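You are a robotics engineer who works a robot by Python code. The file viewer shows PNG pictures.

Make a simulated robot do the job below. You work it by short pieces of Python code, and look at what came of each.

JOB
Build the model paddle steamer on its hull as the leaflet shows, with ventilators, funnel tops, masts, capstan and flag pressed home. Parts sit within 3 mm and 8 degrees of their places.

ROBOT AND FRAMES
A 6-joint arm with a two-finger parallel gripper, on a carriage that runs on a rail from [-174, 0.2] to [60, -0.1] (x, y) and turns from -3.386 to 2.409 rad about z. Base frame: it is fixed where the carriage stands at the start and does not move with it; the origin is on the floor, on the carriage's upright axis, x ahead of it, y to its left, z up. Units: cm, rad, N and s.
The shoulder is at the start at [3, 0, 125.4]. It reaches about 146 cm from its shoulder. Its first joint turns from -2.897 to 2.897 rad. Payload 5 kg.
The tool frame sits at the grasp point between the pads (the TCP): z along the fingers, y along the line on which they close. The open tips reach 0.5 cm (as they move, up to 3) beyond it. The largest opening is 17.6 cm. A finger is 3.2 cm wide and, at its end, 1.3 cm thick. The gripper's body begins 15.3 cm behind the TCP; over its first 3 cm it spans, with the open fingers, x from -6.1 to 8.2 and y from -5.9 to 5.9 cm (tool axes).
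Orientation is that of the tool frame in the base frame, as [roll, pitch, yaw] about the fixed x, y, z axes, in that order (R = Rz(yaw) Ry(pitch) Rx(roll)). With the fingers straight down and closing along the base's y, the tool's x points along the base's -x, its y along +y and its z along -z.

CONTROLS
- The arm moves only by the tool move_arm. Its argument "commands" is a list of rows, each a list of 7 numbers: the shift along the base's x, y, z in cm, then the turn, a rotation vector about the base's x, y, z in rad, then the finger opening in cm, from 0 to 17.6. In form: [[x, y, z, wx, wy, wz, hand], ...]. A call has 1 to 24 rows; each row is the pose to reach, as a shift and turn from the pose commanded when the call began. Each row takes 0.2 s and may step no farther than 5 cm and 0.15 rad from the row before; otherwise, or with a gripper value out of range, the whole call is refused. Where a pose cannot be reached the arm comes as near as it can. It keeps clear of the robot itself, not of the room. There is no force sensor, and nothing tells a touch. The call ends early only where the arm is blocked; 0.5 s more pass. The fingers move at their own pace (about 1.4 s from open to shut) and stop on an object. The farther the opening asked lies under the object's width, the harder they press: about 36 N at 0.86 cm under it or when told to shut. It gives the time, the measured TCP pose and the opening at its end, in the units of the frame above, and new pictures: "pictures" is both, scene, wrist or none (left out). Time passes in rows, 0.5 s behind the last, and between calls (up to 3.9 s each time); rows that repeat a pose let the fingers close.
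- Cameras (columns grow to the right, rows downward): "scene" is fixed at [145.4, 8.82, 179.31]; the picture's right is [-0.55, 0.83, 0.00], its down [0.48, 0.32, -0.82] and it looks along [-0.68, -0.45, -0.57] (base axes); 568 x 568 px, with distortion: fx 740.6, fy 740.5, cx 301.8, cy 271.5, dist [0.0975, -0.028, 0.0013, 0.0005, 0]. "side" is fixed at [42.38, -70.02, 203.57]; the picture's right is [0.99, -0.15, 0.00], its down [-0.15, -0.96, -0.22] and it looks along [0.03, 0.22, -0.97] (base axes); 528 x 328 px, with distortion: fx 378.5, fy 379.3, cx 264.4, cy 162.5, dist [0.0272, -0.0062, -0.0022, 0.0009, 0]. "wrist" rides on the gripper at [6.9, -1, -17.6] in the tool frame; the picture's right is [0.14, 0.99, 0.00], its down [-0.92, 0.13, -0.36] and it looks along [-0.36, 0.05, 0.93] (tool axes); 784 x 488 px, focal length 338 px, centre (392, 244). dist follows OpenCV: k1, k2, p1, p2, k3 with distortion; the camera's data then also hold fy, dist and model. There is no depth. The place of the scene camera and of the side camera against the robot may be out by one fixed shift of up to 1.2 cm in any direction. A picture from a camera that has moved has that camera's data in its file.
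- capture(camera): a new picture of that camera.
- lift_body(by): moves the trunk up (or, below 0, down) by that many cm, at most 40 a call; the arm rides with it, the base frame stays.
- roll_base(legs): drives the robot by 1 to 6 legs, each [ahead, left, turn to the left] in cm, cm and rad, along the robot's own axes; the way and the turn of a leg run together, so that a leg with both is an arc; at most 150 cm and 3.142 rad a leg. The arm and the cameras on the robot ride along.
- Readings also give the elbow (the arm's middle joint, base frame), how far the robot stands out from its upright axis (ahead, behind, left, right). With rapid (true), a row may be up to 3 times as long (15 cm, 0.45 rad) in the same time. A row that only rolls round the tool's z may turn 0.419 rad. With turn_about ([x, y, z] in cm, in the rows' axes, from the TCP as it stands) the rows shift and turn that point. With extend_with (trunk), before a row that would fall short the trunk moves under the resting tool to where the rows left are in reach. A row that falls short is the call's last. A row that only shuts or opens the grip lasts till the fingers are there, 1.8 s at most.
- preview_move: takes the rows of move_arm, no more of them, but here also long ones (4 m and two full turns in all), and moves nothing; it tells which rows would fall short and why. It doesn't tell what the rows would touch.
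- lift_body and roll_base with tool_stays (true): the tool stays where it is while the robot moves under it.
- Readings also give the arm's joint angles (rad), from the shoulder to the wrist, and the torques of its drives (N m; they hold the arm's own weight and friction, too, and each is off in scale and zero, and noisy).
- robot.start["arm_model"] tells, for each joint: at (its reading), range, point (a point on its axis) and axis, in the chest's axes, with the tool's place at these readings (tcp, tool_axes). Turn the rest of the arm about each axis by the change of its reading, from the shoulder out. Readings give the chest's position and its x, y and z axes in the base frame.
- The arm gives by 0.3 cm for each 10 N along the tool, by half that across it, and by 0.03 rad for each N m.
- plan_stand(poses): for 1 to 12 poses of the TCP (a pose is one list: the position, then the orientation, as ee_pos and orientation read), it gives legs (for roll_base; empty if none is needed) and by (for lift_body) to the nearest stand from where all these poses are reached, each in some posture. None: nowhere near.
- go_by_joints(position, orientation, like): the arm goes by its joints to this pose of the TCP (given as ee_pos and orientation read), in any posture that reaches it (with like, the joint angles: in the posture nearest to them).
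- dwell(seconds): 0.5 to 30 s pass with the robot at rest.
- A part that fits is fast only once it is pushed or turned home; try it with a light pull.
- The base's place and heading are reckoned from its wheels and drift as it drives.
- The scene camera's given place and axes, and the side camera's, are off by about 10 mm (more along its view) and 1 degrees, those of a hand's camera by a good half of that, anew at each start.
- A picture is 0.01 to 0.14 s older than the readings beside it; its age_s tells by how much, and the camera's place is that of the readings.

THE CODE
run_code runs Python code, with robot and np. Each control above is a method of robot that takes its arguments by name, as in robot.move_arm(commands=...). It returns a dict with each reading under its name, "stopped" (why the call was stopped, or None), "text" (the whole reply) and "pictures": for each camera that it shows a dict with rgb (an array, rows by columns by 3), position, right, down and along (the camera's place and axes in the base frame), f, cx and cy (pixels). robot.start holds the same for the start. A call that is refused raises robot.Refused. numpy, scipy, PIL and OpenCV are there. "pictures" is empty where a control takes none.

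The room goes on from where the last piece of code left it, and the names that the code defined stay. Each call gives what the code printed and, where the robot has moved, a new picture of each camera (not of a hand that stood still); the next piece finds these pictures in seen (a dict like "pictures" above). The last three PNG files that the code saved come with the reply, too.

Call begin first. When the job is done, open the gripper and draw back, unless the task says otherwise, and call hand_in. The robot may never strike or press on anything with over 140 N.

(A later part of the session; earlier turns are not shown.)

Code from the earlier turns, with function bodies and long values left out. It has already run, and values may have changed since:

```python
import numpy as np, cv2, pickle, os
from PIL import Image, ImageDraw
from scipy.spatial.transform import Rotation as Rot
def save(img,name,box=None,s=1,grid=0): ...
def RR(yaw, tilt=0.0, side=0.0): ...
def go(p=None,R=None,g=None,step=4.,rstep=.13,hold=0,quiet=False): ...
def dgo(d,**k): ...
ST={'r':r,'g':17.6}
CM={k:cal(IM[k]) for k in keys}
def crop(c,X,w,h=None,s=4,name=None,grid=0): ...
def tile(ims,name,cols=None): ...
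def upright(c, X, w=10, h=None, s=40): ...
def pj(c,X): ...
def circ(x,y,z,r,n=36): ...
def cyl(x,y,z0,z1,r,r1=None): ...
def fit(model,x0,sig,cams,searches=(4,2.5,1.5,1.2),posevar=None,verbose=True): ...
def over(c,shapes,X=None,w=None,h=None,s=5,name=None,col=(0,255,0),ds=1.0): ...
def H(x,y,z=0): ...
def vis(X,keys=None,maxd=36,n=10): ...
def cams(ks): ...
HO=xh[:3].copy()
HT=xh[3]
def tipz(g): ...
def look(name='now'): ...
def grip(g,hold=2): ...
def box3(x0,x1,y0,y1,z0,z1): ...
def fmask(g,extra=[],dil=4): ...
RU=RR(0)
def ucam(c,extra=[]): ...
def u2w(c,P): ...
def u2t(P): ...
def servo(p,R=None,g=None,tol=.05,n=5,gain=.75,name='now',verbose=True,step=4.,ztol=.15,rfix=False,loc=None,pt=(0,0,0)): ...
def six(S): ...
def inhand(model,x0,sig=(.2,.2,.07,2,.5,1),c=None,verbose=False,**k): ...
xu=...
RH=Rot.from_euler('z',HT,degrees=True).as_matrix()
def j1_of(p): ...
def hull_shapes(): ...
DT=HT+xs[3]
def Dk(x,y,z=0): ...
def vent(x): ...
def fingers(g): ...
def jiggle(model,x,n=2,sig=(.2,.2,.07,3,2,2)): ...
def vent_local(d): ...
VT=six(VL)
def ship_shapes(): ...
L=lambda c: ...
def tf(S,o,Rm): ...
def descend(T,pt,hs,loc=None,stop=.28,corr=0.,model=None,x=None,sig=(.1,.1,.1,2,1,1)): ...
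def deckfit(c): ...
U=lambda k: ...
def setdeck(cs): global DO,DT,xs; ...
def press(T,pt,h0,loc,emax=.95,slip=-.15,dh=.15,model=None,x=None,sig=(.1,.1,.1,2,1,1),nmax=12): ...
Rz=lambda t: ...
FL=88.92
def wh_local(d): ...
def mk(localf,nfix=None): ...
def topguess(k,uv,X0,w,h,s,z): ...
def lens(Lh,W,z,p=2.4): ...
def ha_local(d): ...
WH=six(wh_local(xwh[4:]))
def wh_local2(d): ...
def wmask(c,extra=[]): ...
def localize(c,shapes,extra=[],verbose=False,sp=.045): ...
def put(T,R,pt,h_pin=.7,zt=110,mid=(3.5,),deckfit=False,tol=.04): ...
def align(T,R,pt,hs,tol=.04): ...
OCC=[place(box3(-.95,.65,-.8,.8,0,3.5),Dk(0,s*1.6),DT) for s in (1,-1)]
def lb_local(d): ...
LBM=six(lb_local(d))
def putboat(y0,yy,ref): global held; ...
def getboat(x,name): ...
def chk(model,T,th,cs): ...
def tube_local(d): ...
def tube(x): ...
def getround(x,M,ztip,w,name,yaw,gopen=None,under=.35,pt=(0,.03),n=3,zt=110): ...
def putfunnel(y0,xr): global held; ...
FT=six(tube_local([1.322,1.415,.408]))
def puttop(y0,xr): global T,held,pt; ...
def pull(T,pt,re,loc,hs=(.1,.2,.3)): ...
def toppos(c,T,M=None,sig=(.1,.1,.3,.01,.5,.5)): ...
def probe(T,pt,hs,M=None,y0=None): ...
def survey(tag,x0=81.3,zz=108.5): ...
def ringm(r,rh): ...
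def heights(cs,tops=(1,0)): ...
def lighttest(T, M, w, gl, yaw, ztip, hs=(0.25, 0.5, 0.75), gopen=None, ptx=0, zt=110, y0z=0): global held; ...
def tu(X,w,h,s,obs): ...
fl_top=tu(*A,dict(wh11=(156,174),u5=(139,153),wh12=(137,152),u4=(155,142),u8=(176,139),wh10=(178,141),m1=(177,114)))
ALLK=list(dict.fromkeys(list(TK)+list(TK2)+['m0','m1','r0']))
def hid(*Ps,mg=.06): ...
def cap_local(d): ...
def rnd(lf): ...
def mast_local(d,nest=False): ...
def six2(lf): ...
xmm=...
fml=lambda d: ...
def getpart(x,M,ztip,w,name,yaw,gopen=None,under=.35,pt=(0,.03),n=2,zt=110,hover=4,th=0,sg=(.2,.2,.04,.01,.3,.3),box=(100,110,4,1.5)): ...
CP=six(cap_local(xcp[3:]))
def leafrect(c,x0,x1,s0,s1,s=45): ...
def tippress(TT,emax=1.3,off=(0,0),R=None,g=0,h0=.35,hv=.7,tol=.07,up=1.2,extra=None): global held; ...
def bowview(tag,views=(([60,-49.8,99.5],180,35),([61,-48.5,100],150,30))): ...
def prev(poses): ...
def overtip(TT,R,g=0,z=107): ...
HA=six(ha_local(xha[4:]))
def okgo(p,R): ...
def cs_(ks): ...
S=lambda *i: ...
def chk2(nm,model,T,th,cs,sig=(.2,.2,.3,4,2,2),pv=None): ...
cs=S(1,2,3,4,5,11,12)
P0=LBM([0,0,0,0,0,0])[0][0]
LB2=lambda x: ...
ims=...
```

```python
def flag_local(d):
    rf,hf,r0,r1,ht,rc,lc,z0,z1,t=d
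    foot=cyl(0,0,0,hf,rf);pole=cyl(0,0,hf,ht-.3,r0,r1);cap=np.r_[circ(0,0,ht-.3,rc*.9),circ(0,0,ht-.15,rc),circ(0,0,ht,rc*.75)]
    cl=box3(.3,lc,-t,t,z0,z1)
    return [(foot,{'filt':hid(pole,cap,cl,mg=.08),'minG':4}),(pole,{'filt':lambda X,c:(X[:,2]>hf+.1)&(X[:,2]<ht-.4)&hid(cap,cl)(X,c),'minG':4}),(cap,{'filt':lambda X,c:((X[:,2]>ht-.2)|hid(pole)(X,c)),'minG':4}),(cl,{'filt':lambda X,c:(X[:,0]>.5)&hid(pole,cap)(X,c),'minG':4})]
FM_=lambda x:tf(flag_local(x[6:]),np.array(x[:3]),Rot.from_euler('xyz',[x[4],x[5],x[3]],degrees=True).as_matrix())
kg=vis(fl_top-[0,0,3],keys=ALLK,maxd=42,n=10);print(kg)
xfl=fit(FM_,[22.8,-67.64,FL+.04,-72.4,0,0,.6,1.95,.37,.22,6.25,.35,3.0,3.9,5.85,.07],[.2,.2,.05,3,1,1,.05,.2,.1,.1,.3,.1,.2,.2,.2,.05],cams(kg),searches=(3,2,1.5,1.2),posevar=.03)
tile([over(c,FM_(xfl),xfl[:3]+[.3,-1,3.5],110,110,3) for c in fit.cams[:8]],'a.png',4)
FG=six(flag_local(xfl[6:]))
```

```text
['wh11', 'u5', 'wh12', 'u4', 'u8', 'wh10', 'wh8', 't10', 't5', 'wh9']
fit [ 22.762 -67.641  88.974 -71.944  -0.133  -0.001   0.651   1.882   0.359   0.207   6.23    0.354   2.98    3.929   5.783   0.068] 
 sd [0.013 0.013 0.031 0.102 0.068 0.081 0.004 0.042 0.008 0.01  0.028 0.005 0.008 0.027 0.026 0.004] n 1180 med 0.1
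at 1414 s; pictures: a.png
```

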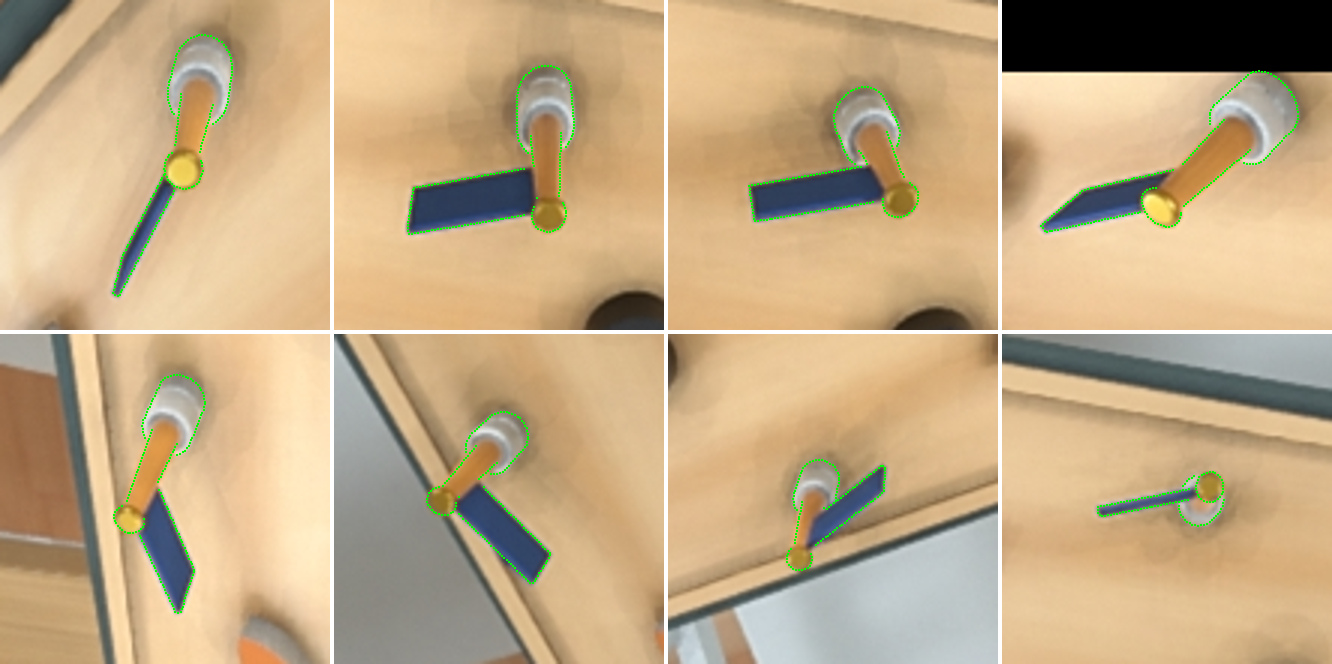

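```python
go([70,-52,111],RR(108),2.8,quiet=True)
held=[]
xf=xfl.copy()
y0=getpart(xf,FG,FL+.5,1.3,'fg',xfl[3]+180,gopen=2.6,pt=(0,.03),zt=110,hover=7,th=180,sg=(.2,.2,.04,2,.5,.5),box=(130,170,3,3.5))
```

```text
servo 1 z 99.09 e [-0.02 -0.04 -0.09] er [ 0.3 -3.1 -4.8] off [ 0.   -0.08 -0.13] gap 2.55
 servo 1 z 93.09 e [-0.03 -0.02 -0.09] er [-1.3 -2.9 -4.8] off [ 0.08 -0.08  0.  ] gap 2.55
 servo 4 z 92.09 e [-0.04  0.03  0.08] er [-2.4  1.2 -3.4] off [-0.11  0.   -0.15] gap 2.54
 grip 1.65 -> 1.64
 grip 0.9500000000000001 -> 1.33
[-0.196 -0.064 -3.011]
  inhand [ -0.025  -0.025  -3.185 180.057   0.062  -0.   ] gap 2.54
  inhand [ -0.133   0.036  -3.01  179.631   0.13   -0.286] gap 1.33
  inhand [ -0.113   0.036  -2.941 179.574   0.042  -0.425] gap 1.33
  inhand [ -0.113   0.035  -2.939 179.57    0.047  -0.45 ] gap 1.33
at 1434 s; pictures: scene, wrist, side, a.png
```

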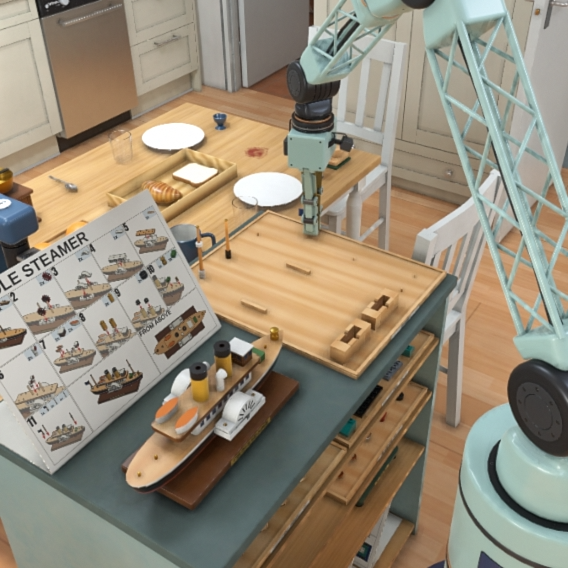

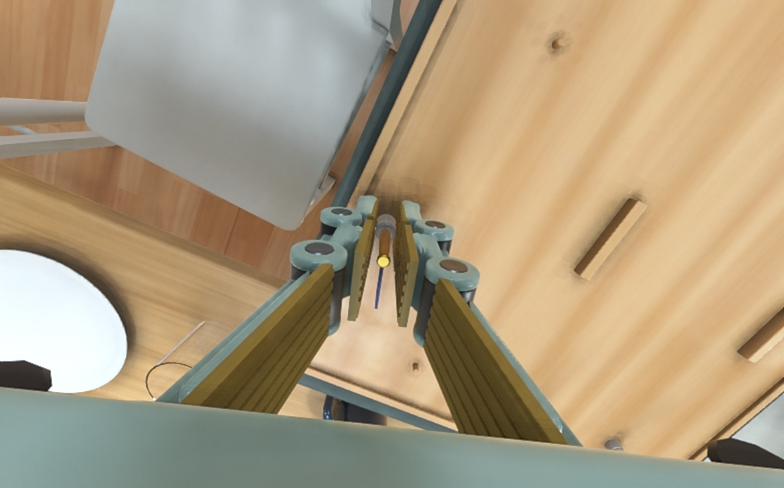

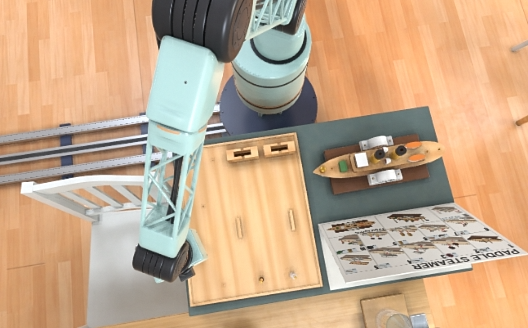

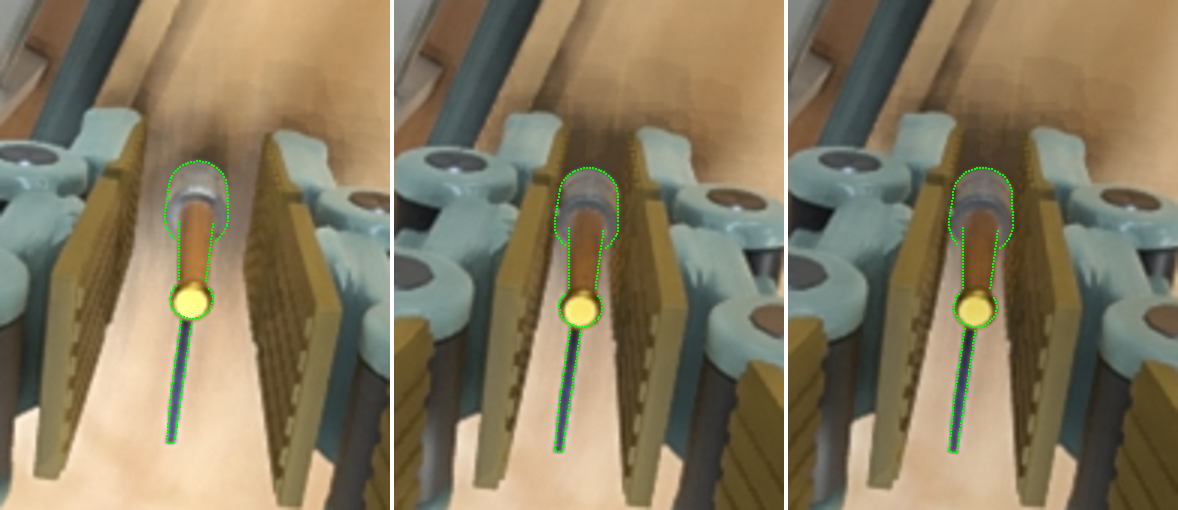

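```python
dgo([0,0,1.5],step=.3,quiet=True);dgo([0,0,2],step=.6,hold=1,quiet=True);look();assert CM['now']['gap']>1.15
sg_=(.2,.2,.03,2,.5,.5)
y1=inhand(FG,y0,sig=sg_)
pt=np.array(y0[:3]);R=RR(HT-y1[3]);T=H(17.6,0,0)
held=[u2t(cyl(pt[0],pt[1],pt[2],pt[2]+6.3,.7)),u2t(box3(pt[0]-3.1,pt[0],-.15,.2,pt[2]+3.8,pt[2]+6))]
put(T,R,pt,mid=(3.5,),zt=111)
c=align(T,R,pt,(3.5,1.25));y=inhand(FG,y0,sig=sg_)
over(c,ship_shapes()+tf(FG(y),c['p'],c['R']@RU.T),T+[-3,0,1],260,320,3,'a.png');print(c['dloc'])
```

```text
inhand [ -0.149   0.03   -3.007 179.526   0.067  -0.419] gap 1.33
 servo 1 z 98.05 e [ 0.01 -0.03 -0.01] er [-4.6 -1.5 -5.3] off [ 0.08 -0.12  0.08] gap 1.33
 servo 7 z 95.80 e [-0.05 -0.01  0.03] er [-4.5 -1.2 -4.6] off [ 0.06 -0.08  0.16] gap 1.33
  inhand [ -0.148  -0.003  -3.009 179.62    0.425  -0.375] gap 1.33
[-0.028  0.026 -0.048]
at 1452 s; pictures: scene, wrist, side, a.png
```

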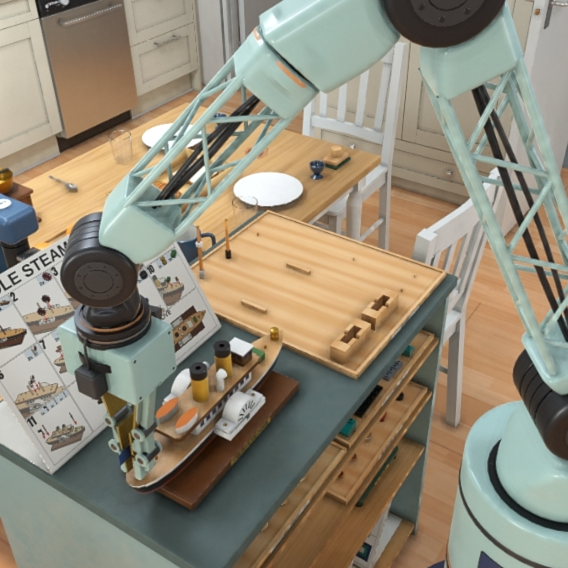

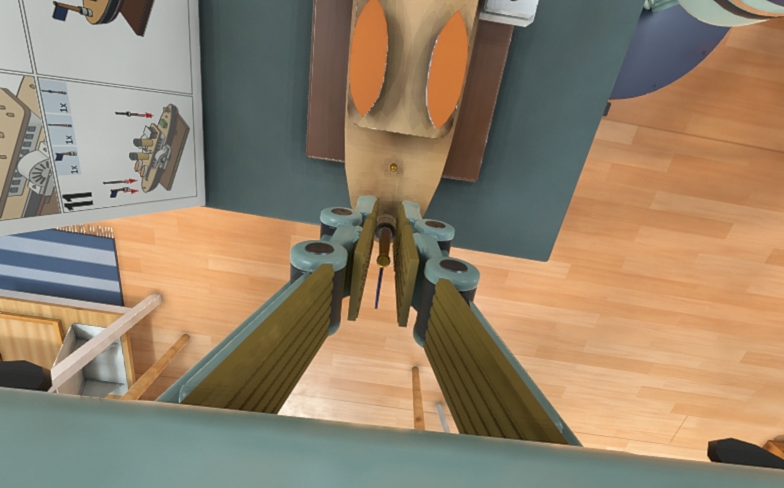

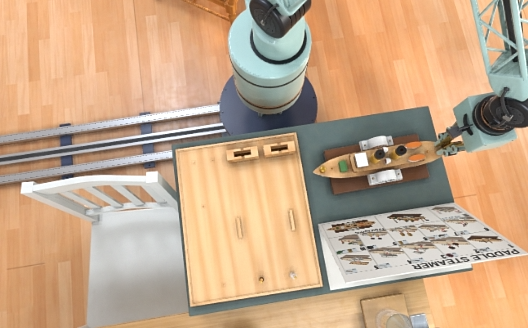

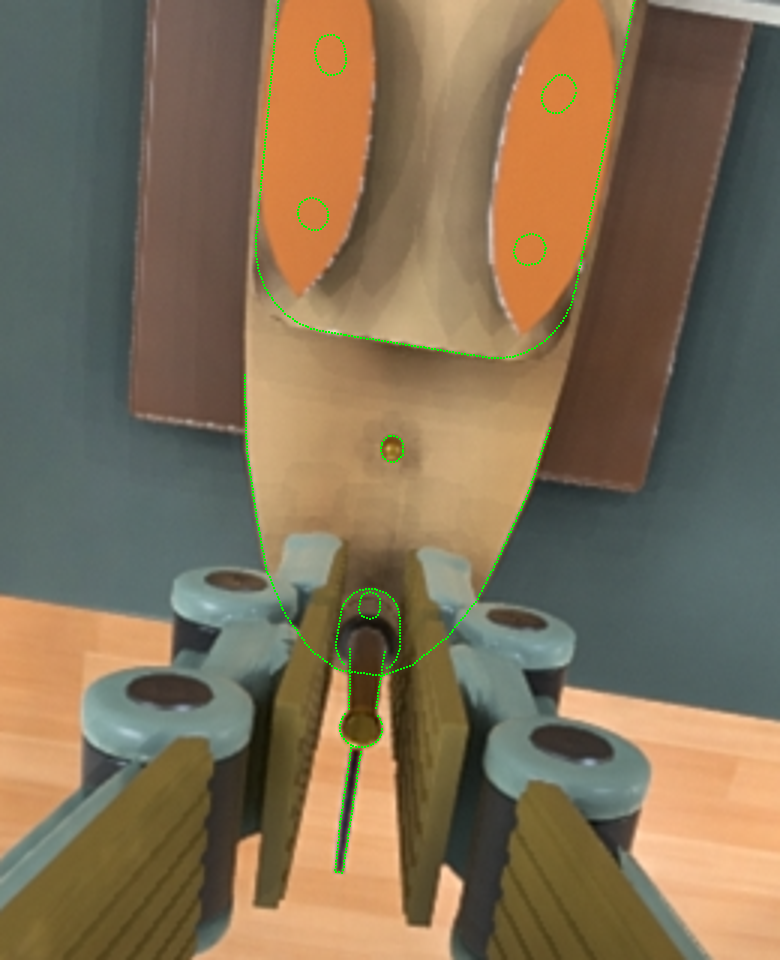

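```python
out=descend(T,pt,[1.0,.85,.7,.55,.4,.25,.1,-.05,-.2,-.35],L,corr=.4,model=FG,x=y1,stop=.27,sig=(.2,.2,.02,1,1,1))
```

```text
h 1.00 real 1.13 e [0.04 0.05 0.13] er [-7.  -1.7 -5.1] g 1.33 tq [-41. -19.] hand [ -0.15  -0.    -3.01 179.64   0.42  -0.53]
  h 0.85 real 0.98 e [-0.08 -0.03  0.13] er [-4.9 -2.1 -4.6] g 1.33 tq [-41. -18.] hand [ -0.14   0.01  -3.01 179.69   0.32  -0.48]
  h 0.70 real 0.78 e [0.   0.02 0.08] er [-4.9 -1.5 -4.8] g 1.33 tq [-43. -16.] hand [ -0.14   0.01  -3.01 179.7    0.3   -0.47]
  h 0.55 real 0.71 e [0.05 0.05 0.16] er [-6.3 -1.  -4.4] g 1.33 tq [-42. -17.] hand [ -0.14   0.02  -3.01 179.72   0.27  -0.47]
  h 0.40 real 0.53 e [ 0.04 -0.02  0.13] er [-4.8 -1.4 -5.4] g 1.33 tq [-42. -18.] hand [ -0.14   0.02  -3.01 179.71   0.24  -0.38]
  h 0.25 real 0.38 e [ 0.03 -0.    0.13] er [-5.  -1.2 -5. ] g 1.33 tq [-40. -17.] hand [ -0.13   0.02  -3.01 179.7    0.26  -0.33]
  h 0.10 real 0.19 e [-0.03 -0.02  0.09] er [-2.5 -1.8 -5.4] g 1.33 tq [-42. -18.] hand [ -0.14   0.02  -3.01 179.8    0.37  -0.11]
  h -0.05 real 0.20 e [-0.03 -0.02  0.25] er [-3.2  0.5 -4.4] g 1.33 tq [-40. -18.] hand [ -0.14   0.02  -3.01 179.85   0.4   -0.17]
  h -0.20 real 0.16 e [-0.02 -0.02  0.36] er [-3.1 -0.5 -3.9] g 1.33 tq [-37. -17.] hand [ -0.14   0.02  -3.01 179.69   0.35   0.02]
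  contact
at 1458 s; pictures: scene, wrist, side
```

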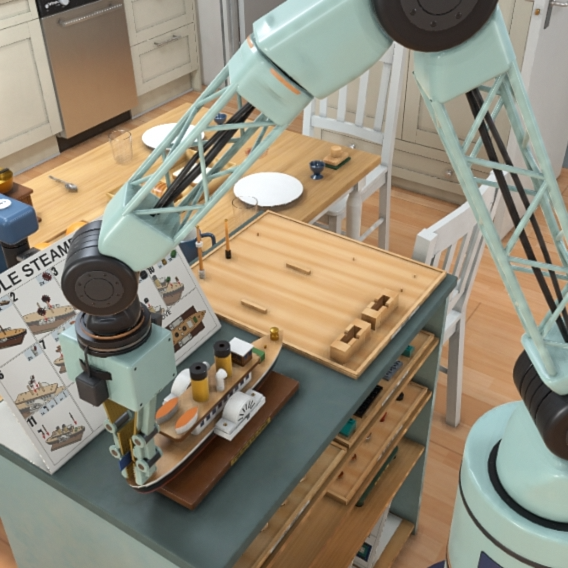

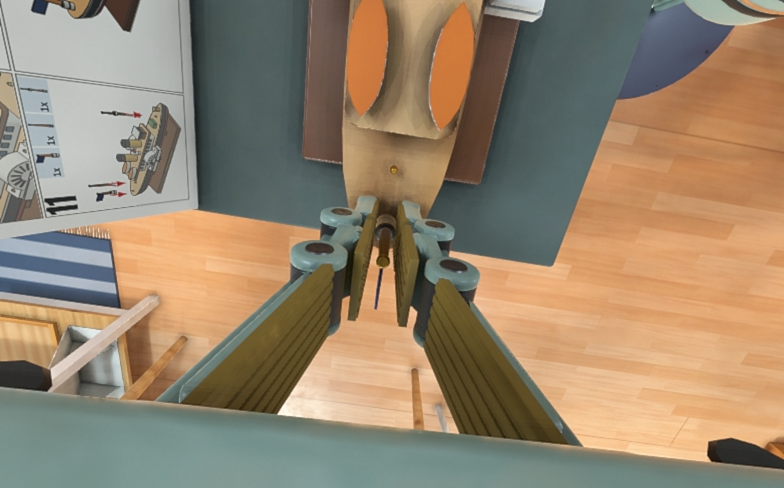

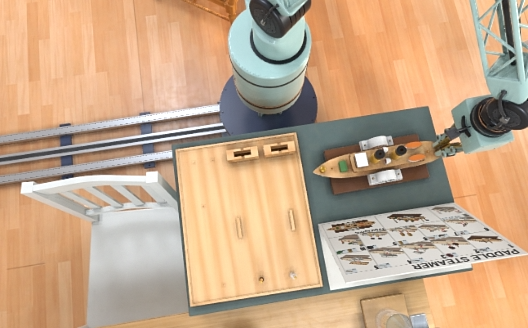

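```python
o=probe(T,pt,[-.35,-.1],FG,y1)
grip(2.8)
def meas(M,T,th,c,z=None,sig=(.1,.1,.001,3,.5,.5)):
    c=dict(c);c['mask']=fmask(c['gap'],[],1);x=fit(M,[*T,th,0,0],sig,[c],verbose=False,searches=(3,2,1.5,1.2));print('  off',np.round((x[:3]-T)@RH,3),'ang',np.round([x[3]-th,x[4],x[5]],2));return x
Ts=H(17.6,0,.14)
c=L(look('rel'));x=meas(FG,Ts,HT,c)
dgo([0,0,3],step=.6,quiet=True);dgo([0,0,4],step=1,hold=2,quiet=True);c2=L(look('rel2'));x2=meas(FG,Ts,HT,c2)
tile([over(c,FG(x),Ts+[0,0,3.5],110,170,4),over(c2,FG(x2),Ts+[0,0,3.5],110,170,4)],'a.png')
```

```text
h -0.35 real 0.027 e [ 0.01 -0.02  0.38] tq [-37.87 -14.72] g 1.33 [-0.168  0.036]
  h -0.10 real 0.024 e [ 0.02 -0.01  0.12] tq [-42.32 -18.49] g 1.33 [-0.167  0.034]
 grip 2.8 -> 2.75
  off [-0.001 -0.001  0.   ] ang [-0.17  0.04  0.03]
  off [ 0.006 -0.017 -0.   ] ang [-0.14 -0.04 -0.52]
at 1463 s; pictures: scene, wrist, side, a.png
```

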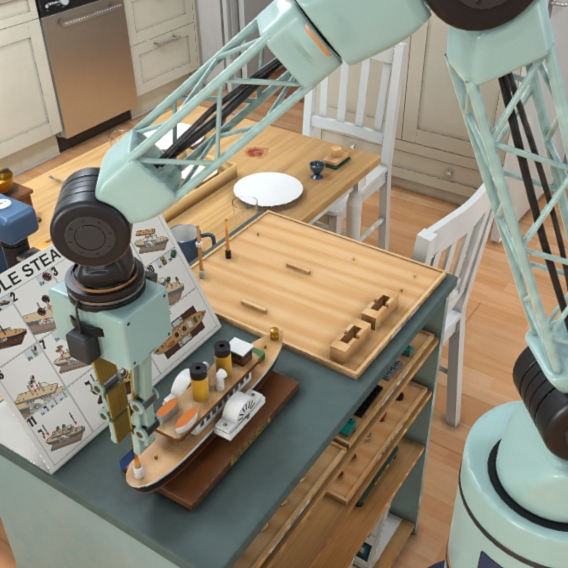

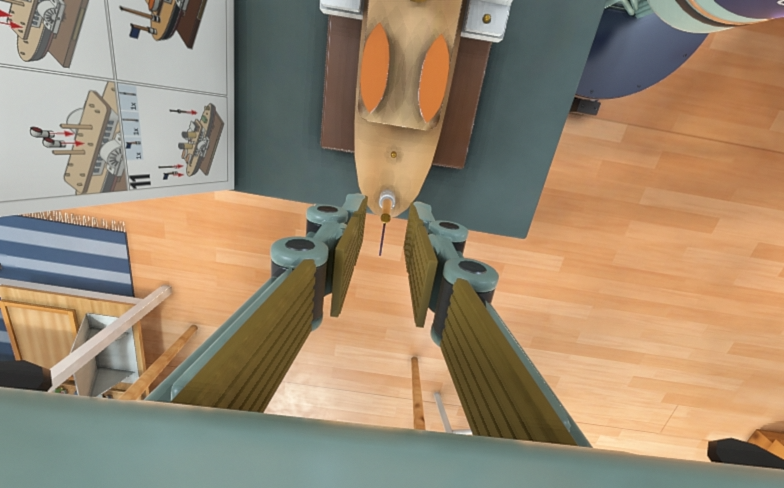

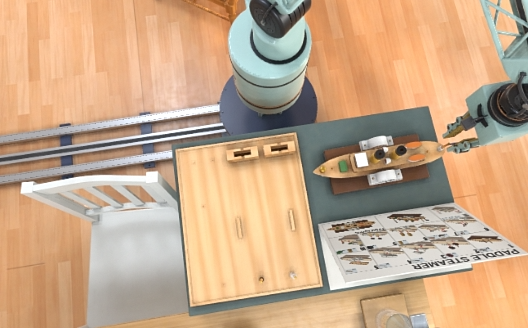

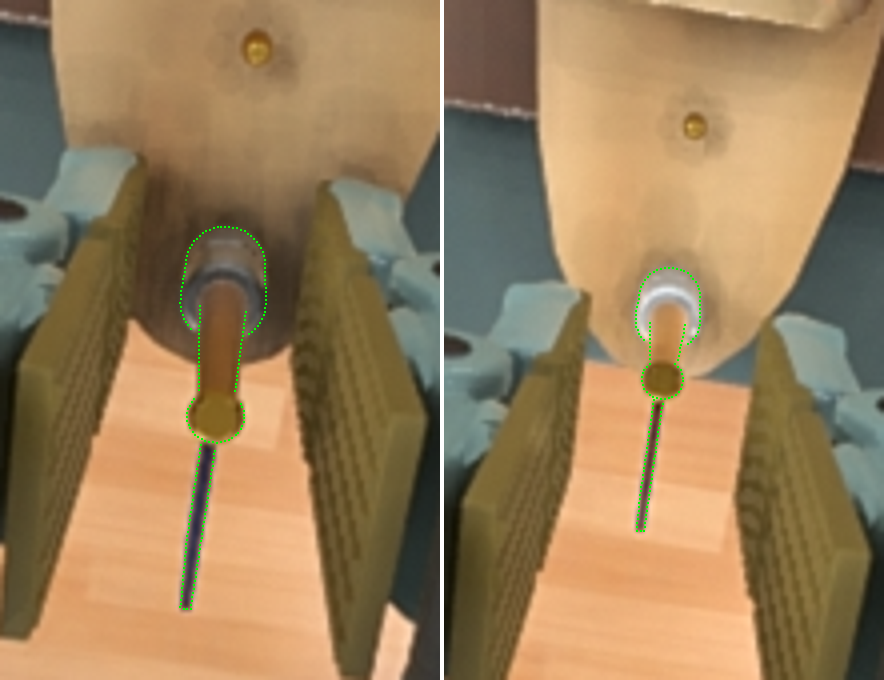

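```python
def ltest(T,M,w,gl,R,ztip,th,hs=(.15,.3),hover=7,ptx=0,extra=None,gopen=2.6,sig=(.2,.2,.001,1,.1,.1)):
    global held
    pt=np.array([ptx,.03,-tipz(w)-ztip]);held=extra(pt) if extra else []
    go(g=gopen,quiet=True)
    servo(T+[0,0,hover],R,loc=L,pt=pt,step=1,tol=.08,n=3,rfix=True,verbose=False)
    servo(T+[0,0,1.5],loc=L,pt=pt,step=1,tol=.07,n=2,verbose=False)
    servo(T,loc=L,pt=pt,step=.5,tol=.035,n=8,gain=.5)
    grip(gl);out=[];y=[*pt,th,0,0];b=None
    for h in (0,)+tuple(hs):
        c=servo(T+[0,0,h],pt=pt,loc=L,n=1,step=.1,verbose=False);y=fit(M,y,sig,[ucam(c)],verbose=False)
        cm=dict(c);cm['mask']=fmask(c['gap'],[],1);x=fit(M,[*T,th+np.degrees(np.arctan2(R[1,0],R[0,0])),0,0],(.005,.1,.3,2,.1,.1),[cm],verbose=False)
        print('  h %.2f'%h,'real %.3f'%(h+c['e'][2]),'e',np.round(c['e'],2),'tq',ST['r']['joint torques'][1],'g',c['gap'],'x in hand',np.round(y[:2],3),'part',np.round(x[:3]-T,3));out.append(c)
    return pt,out
fgx=lambda pt:[u2t(cyl(pt[0],pt[1],pt[2],pt[2]+6.3,.7)),u2t(box3(pt[0]-3.1,pt[0],-.15,.2,pt[2]+3.8,pt[2]+6))]
ptl,out=ltest(Ts,FG,1.3,1.24,RR(HT+180),.5,180,extra=fgx)
tile([crop(c,Ts+[0,0,2.5],80,140,4) for c in out],'a.png')
```

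```text
servo 7 z 94.69 e [ 0.07  0.01 -0.12] er [ 5.6 -5.4 -4.4] off [-0.02 -0.11  0.01] gap 2.66
 grip 1.24 -> 1.31
  h 0.00 real -0.121 e [ 0.07  0.   -0.12] tq -41.34 g 1.31 x in hand [0.027 0.001] part [-0.     0.002 -0.028]
  h 0.15 real 0.056 e [ 0.08  0.   -0.09] tq -43.4 g 1.31 x in hand [0.092 0.009] part [-0.    -0.006 -0.013]
  h 0.30 real 0.150 e [ 0.04  0.   -0.15] tq -44.1 g 1.31 x in hand [0.104 0.012] part [-0.     0.007 -0.047]
at 1478 s; pictures: scene, wrist, side, a.png
```

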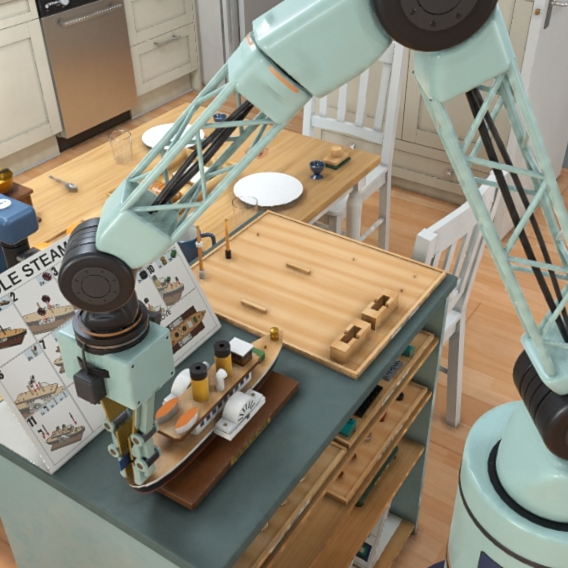

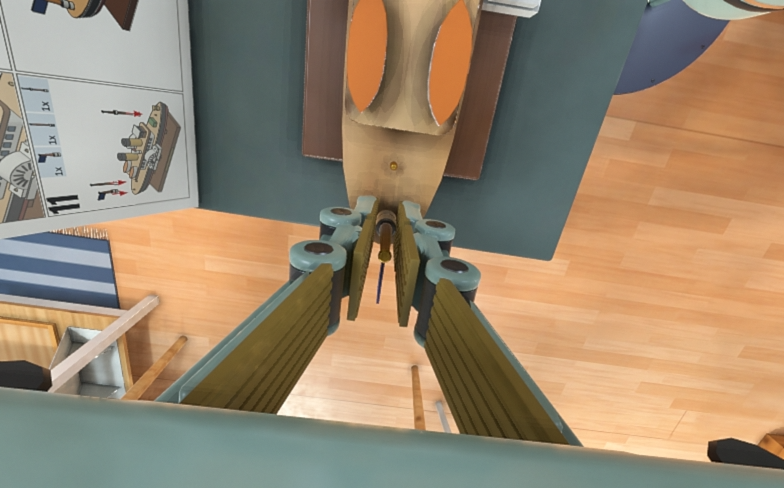

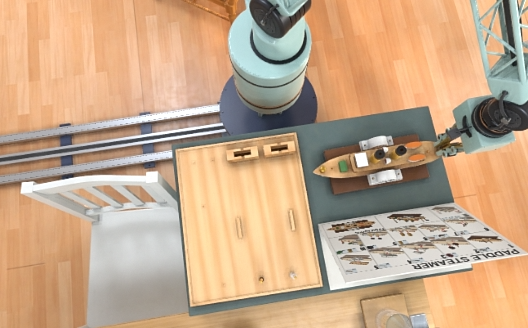

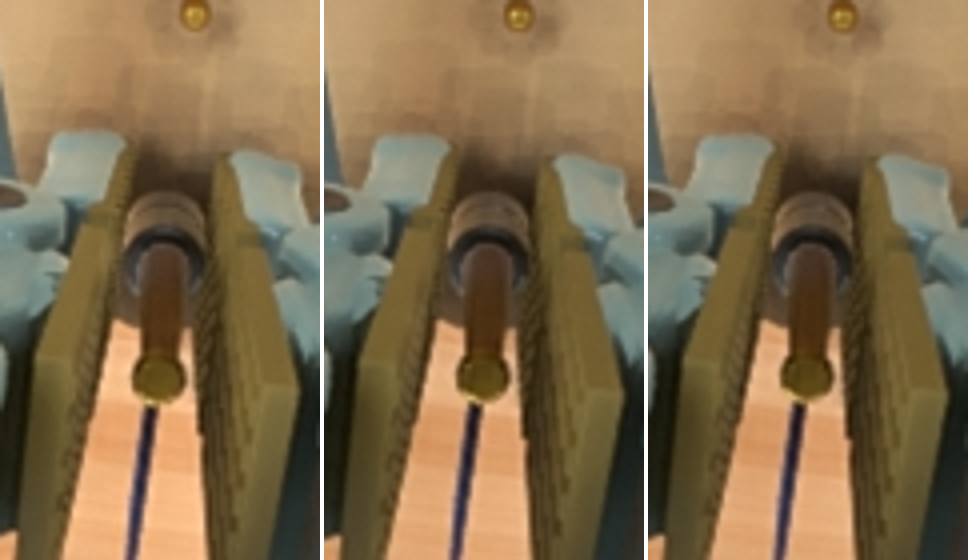

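```python
grip(2.8);c=L(look('rel'));x=meas(FG,Ts,HT,c)
dgo([0,0,3],step=.6,quiet=True);dgo([0,0,5],step=1,hold=2,quiet=True)
OCC.append(cyl(*Ts[:2],Ts[2],Ts[2]+6.3,.68));OCC.append(box3(0,3.05,-.12,.12,3.8,5.9)@RH.T+Ts)
held=[]
MM=six(mast_local(xmm[5:]))
y0=getpart(xmm,MM,FL+.5,1.3,'mm',90,gopen=2.6,pt=(0,.03),zt=111,hover=10.5,sg=(.2,.2,.04,.01,.5,.5),box=(130,210,2.6,6))
```

```text
grip 2.8 -> 2.81
  off [-0.004  0.001  0.   ] ang [-0.1   0.03 -0.13]
 servo 0 z 102.59 e [ 0.01 -0.01  0.12] er [-4.6  1.3 -5.1] off [0. 0. 0.] gap 2.63
 servo 2 z 93.09 e [ 0.04  0.07 -0.1 ] er [-5.3  2.  -5. ] off [-0.1   0.02  0.1 ] gap 2.63
 servo 3 z 92.09 e [-0.   -0.01 -0.07] er [-3.5  0.5 -4.9] off [-0.2  -0.06  0.1 ] gap 2.63
 grip 1.65 -> 1.65
 grip 0.9500000000000001 -> 1.35
[ 0.019  0.034 -3.027]
  inhand [ 0.032 -0.054 -3.008  0.    -0.058 -0.234] gap 2.63
  inhand [ 0.026  0.045 -3.001  0.    -0.152 -0.246] gap 1.35
  inhand [ 0.122  0.047 -2.699  0.    -0.21   0.254] gap 1.35
  inhand [ 0.118  0.044 -2.711  0.    -0.225  0.243] gap 1.35
at 1502 s; pictures: scene, wrist, side, a.png
```

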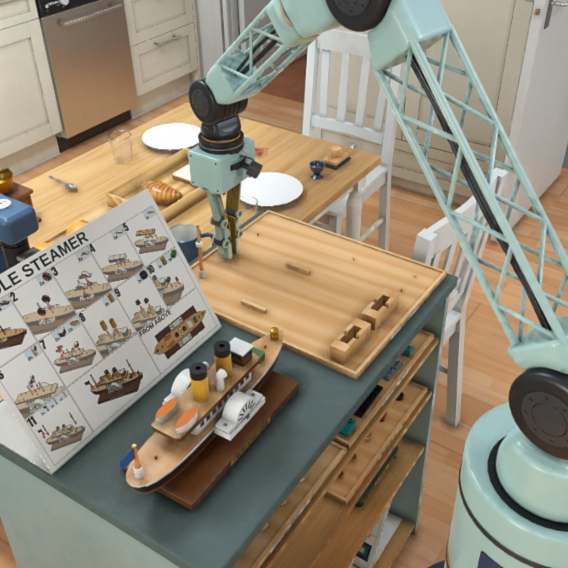

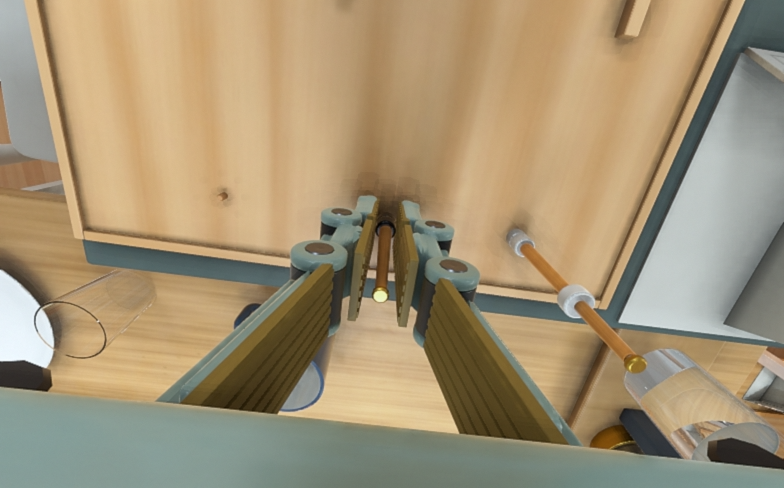

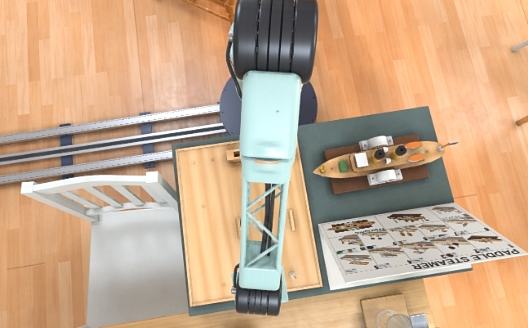

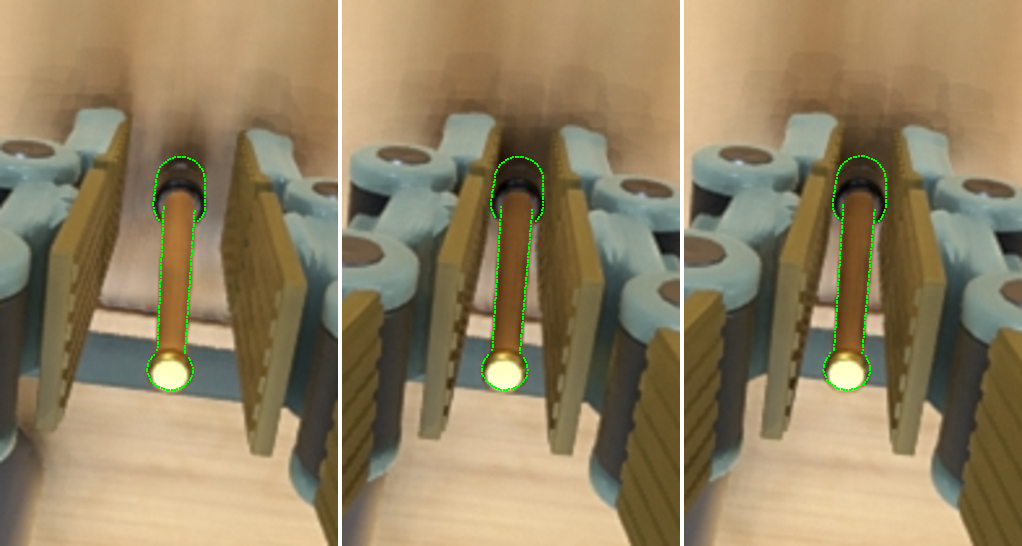

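```python
dgo([0,0,1.5],step=.3,quiet=True);dgo([0,0,2],step=.6,hold=1,quiet=True);look();assert CM['now']['gap']>1.15
sg_=(.2,.2,.01,.01,.5,.5)
y1=inhand(MM,y0,sig=sg_)
pt=np.array(y0[:3]);R=RR(HT+180);T=H(14,0,0)
mmx=lambda pt:[u2t(cyl(pt[0],pt[1],pt[2],pt[2]+2,.7)),u2t(cyl(pt[0],pt[1],pt[2],pt[2]+9.8,.45))]
held=mmx(pt)
put(T,R,pt,mid=(7,),zt=111)
c=align(T,R,pt,(7,3.5,1.25));y=inhand(MM,y0,sig=sg_)
over(c,ship_shapes()+tf(MM(y),c['p'],c['R']@RU.T),T+[-2,0,1],260,320,3,'a.png');print(c['dloc'])
```

```text
inhand [ 0.018  0.035 -3.     0.    -0.246 -0.173] gap 1.35
 servo 1 z 101.55 e [ 0.   -0.04 -0.11] er [ 0.2 -5.4 -3.4] off [-0.16 -0.16  0.08] gap 1.35
 servo 3 z 98.05 e [ 0.01 -0.01 -0.08] er [-1.5 -5.7 -3.2] off [-0.01  0.02  0.08] gap 1.35
 servo 5 z 95.80 e [-0.01  0.02  0.03] er [-1.  -6.1 -3.3] off [-0.01 -0.08  0.18] gap 1.35
  inhand [-0.079  0.023 -3.     0.    -0.233  0.08 ] gap 1.35
[ 0.058  0.031 -0.053]
at 1520 s; pictures: scene, wrist, side, a.png
```

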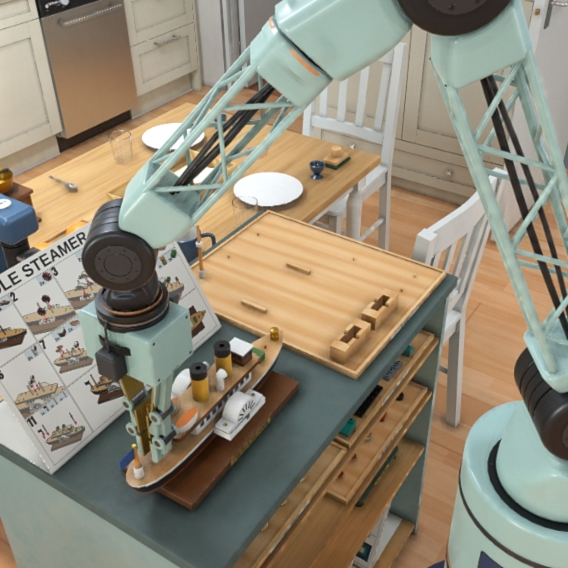

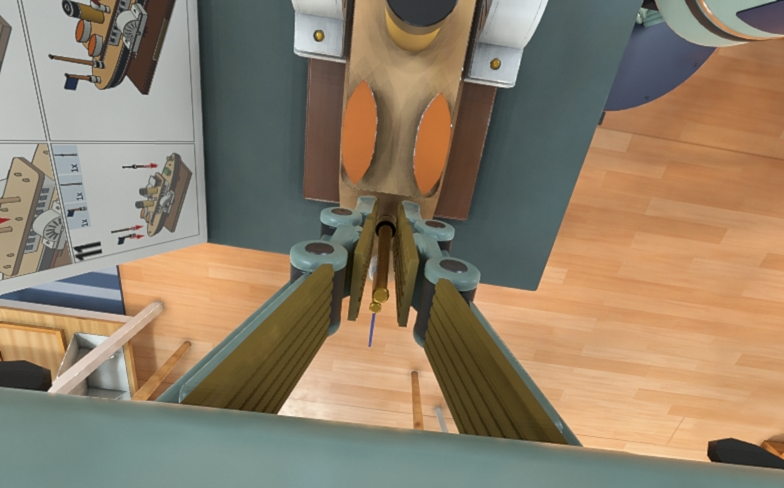

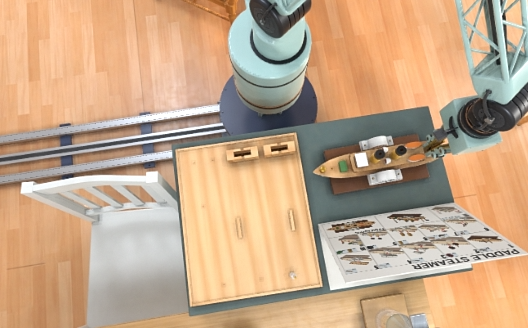

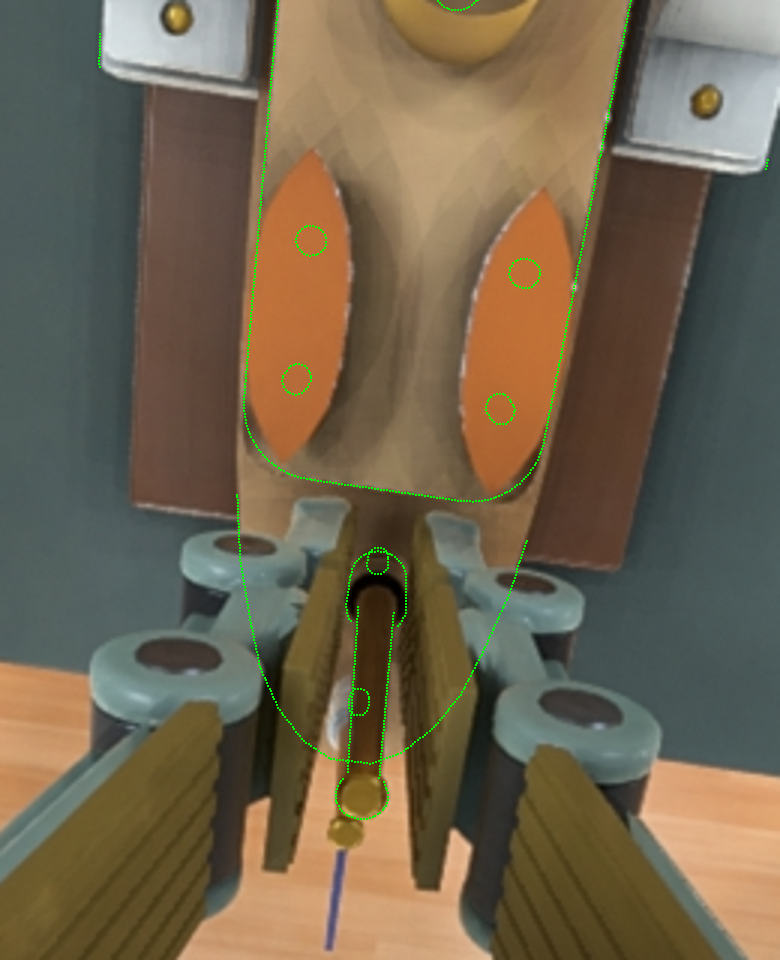

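```python
cs=S(1,2,3,4,5,11,12);EXTRA=[]
for yy in (-1.9,1.9):
    Tn=Dk(8.5,yy);x=fit(LB2,[*Tn,DT,0,0,1,1],[.2,.2,.3,4,.3,.3,.03,.05],cs,verbose=False,searches=(3,2,1.5,1.2));EXTRA+=LB2(x)
hs_=hull_shapes();print(len(hs_),[np.round(((q[0] if isinstance(q,tuple) else q).mean(0)-HO)@RH,2).tolist() for q in hs_])
def occmask(c):
    o=np.zeros((488,784),np.uint8)
    for P in OCC:
        if ((P-c['position'])@c['along']).min()>2: cv2.fillConvexPoly(o,cv2.convexHull(np.clip(np.round(pj(c,P)),-3000,3000).astype(np.int32)),255)
    return cv2.dilate(o,np.ones((5,5),np.uint8))
def L2(c):
    o=occmask(c);c0=dict(c)
    def vis_(X):
        u=np.clip(np.round(pj(c0,X)).astype(int),0,[783,487]);return o[u[:,1],u[:,0]]==0
    Sh=[]
    for q in ship_shapes():
        P,op=q if isinstance(q,tuple) else (q,{});op=dict(op);f=op.get('filt')
        op['filt']=(lambda f:lambda X,cc:vis_(X)&(f(X,cc) if f else True))(f);Sh.append((P,op))
    c['mask']=fmask(c['gap'],held)
    fit(lambda x:Sh+EXTRA,[0],[1],[c],searches=(2.5,1.5,1.2),posevar=.06,verbose=False)
    v=fit.cams[0];v['dloc']=v['p']-c['p'];return v
c=L2(look('t'));print('L2',np.round(u2w(c,pt)-T,3),np.round(c['dloc'],3));c1=L(look('t'));print('L',np.round(u2w(c1,pt)-T,3))
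tile([save(CM[k]['rgb'],None,(365,205,405,315),7) for k in ('mma','mmb','t')]+[over(ucam(CM['t']),MM(y0),pt+[0,0,6],40,110,7)],'a.png')
over(c,ship_shapes()+EXTRA+FG([*Ts,HT,0,0]),T+[-3,0,1],260,360,3,'b.png')
```

```text
13 [[0.0, 5.15, -0.6], [0.0, -5.15, -0.6], [3.0, -0.0, 6.71], [-3.0, 0.0, 6.71], [-17.81, -0.01, 0.47], [-14.8, -0.02, 0.47], [-11.71, 0.79, 0.47], [-11.7, -0.81, 0.47], [14.0, 0.0, 0.47], [17.6, 0.0, 0.47], [0.02, 5.12, 1.94], [0.0, -5.12, 1.94], [0.8, -0.0, 0.03]]
L2 [-0.05   0.035  1.314] [ 0.019  0.042 -0.015]
L [-0.012  0.025  1.275]
at 1520 s; pictures: a.png, b.png
```

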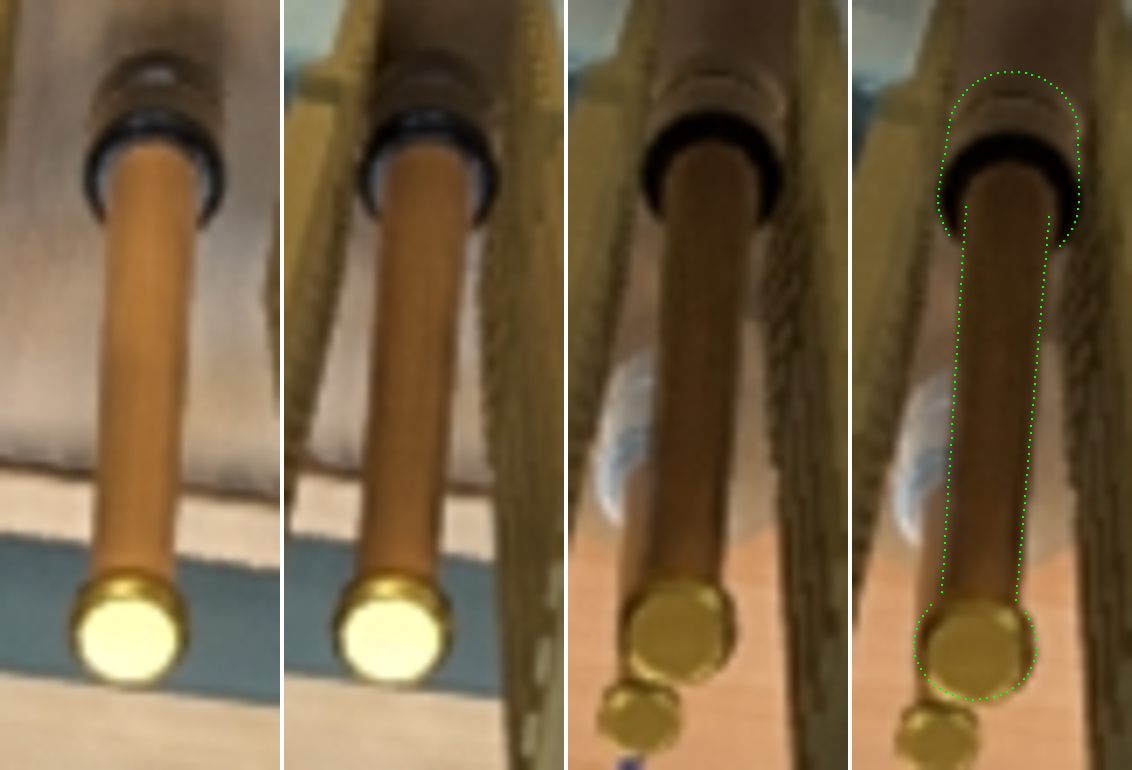

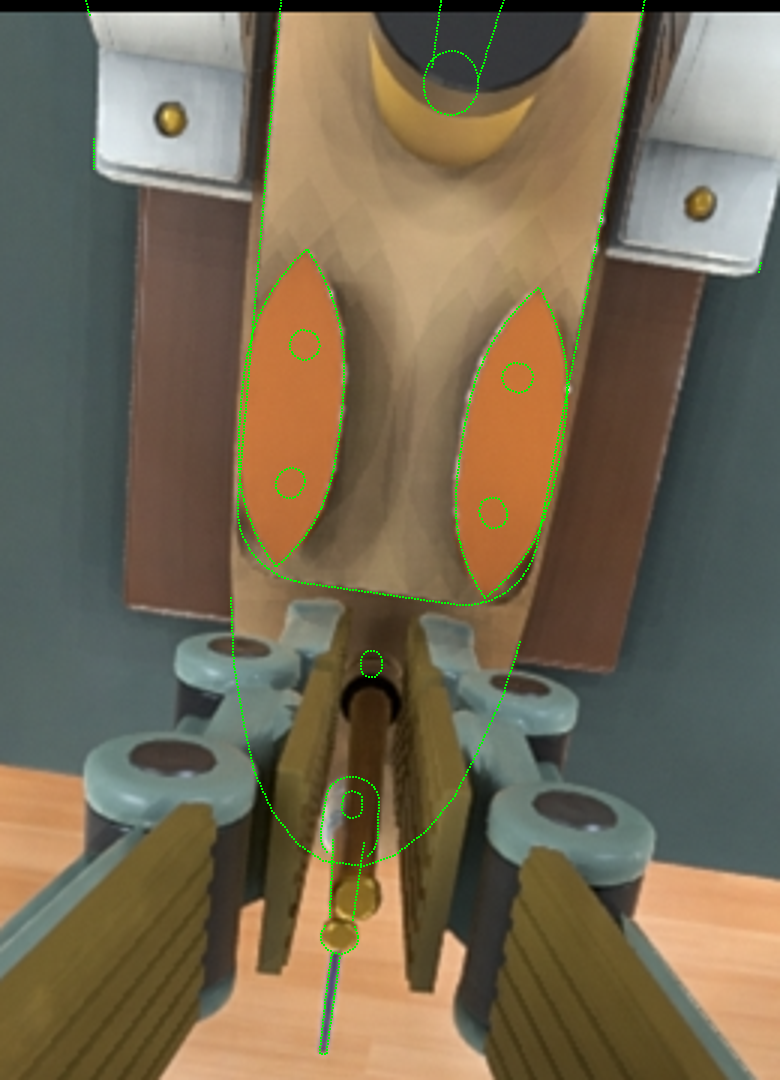

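```python
out=descend(T,pt,[1.05,.9,.75,.6,.45,.3,.15,0,-.15,-.3],L2,corr=.45,model=MM,x=y0,stop=.27,sig=(.02,.2,.02,.01,1,1))
```

```text
h 1.05 real 1.16 e [-0.01 -0.05  0.11] er [-0.4 -5.9 -2.8] g 1.35 tq [-38. -20.] hand [ 0.03  0.03 -3.    0.   -0.22 -0.61]
  h 0.90 real 0.96 e [0.01 0.11 0.06] er [-0.8 -6.1 -2.5] g 1.35 tq [-39. -18.] hand [ 0.04  0.03 -3.    0.   -0.22 -0.56]
  h 0.75 real 0.86 e [0.06 0.02 0.11] er [-1.6 -6.1 -2.9] g 1.35 tq [-40. -17.] hand [ 0.04  0.03 -3.    0.   -0.2  -0.62]
  h 0.60 real 0.72 e [-0.01 -0.    0.12] er [-1.9 -5.6 -3.1] g 1.35 tq [-41. -17.] hand [ 0.04  0.03 -3.    0.   -0.17 -0.64]
  h 0.45 real 0.53 e [-0.08 -0.06  0.08] er [-1.9 -6.2 -3.1] g 1.35 tq [-40. -16.] hand [ 0.04  0.04 -3.    0.   -0.16 -0.65]
  h 0.30 real 0.30 e [-0.   -0.02 -0.  ] er [-1.4 -4.9 -2.9] g 1.35 tq [-41. -18.] hand [ 0.03  0.03 -3.    0.   -0.21 -0.62]
  h 0.15 real 0.17 e [-0.09 -0.07  0.02] er [-0.8 -6.4 -3.1] g 1.35 tq [-39. -17.] hand [ 0.03  0.04 -3.    0.   -0.17 -0.63]
  h 0.00 real 0.11 e [-0.07 -0.02  0.11] er [-2.3 -4.7 -2.5] g 1.35 tq [-39. -17.] hand [ 0.03  0.04 -3.    0.   -0.15 -0.67]
  h -0.15 real 0.12 e [-0.07 -0.02  0.27] er [-2.3 -6.2 -3.5] g 1.35 tq [-37. -16.] hand [ 0.03  0.04 -3.    0.   -0.13 -0.73]
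  contact
at 1527 s; pictures: scene, wrist, side
```

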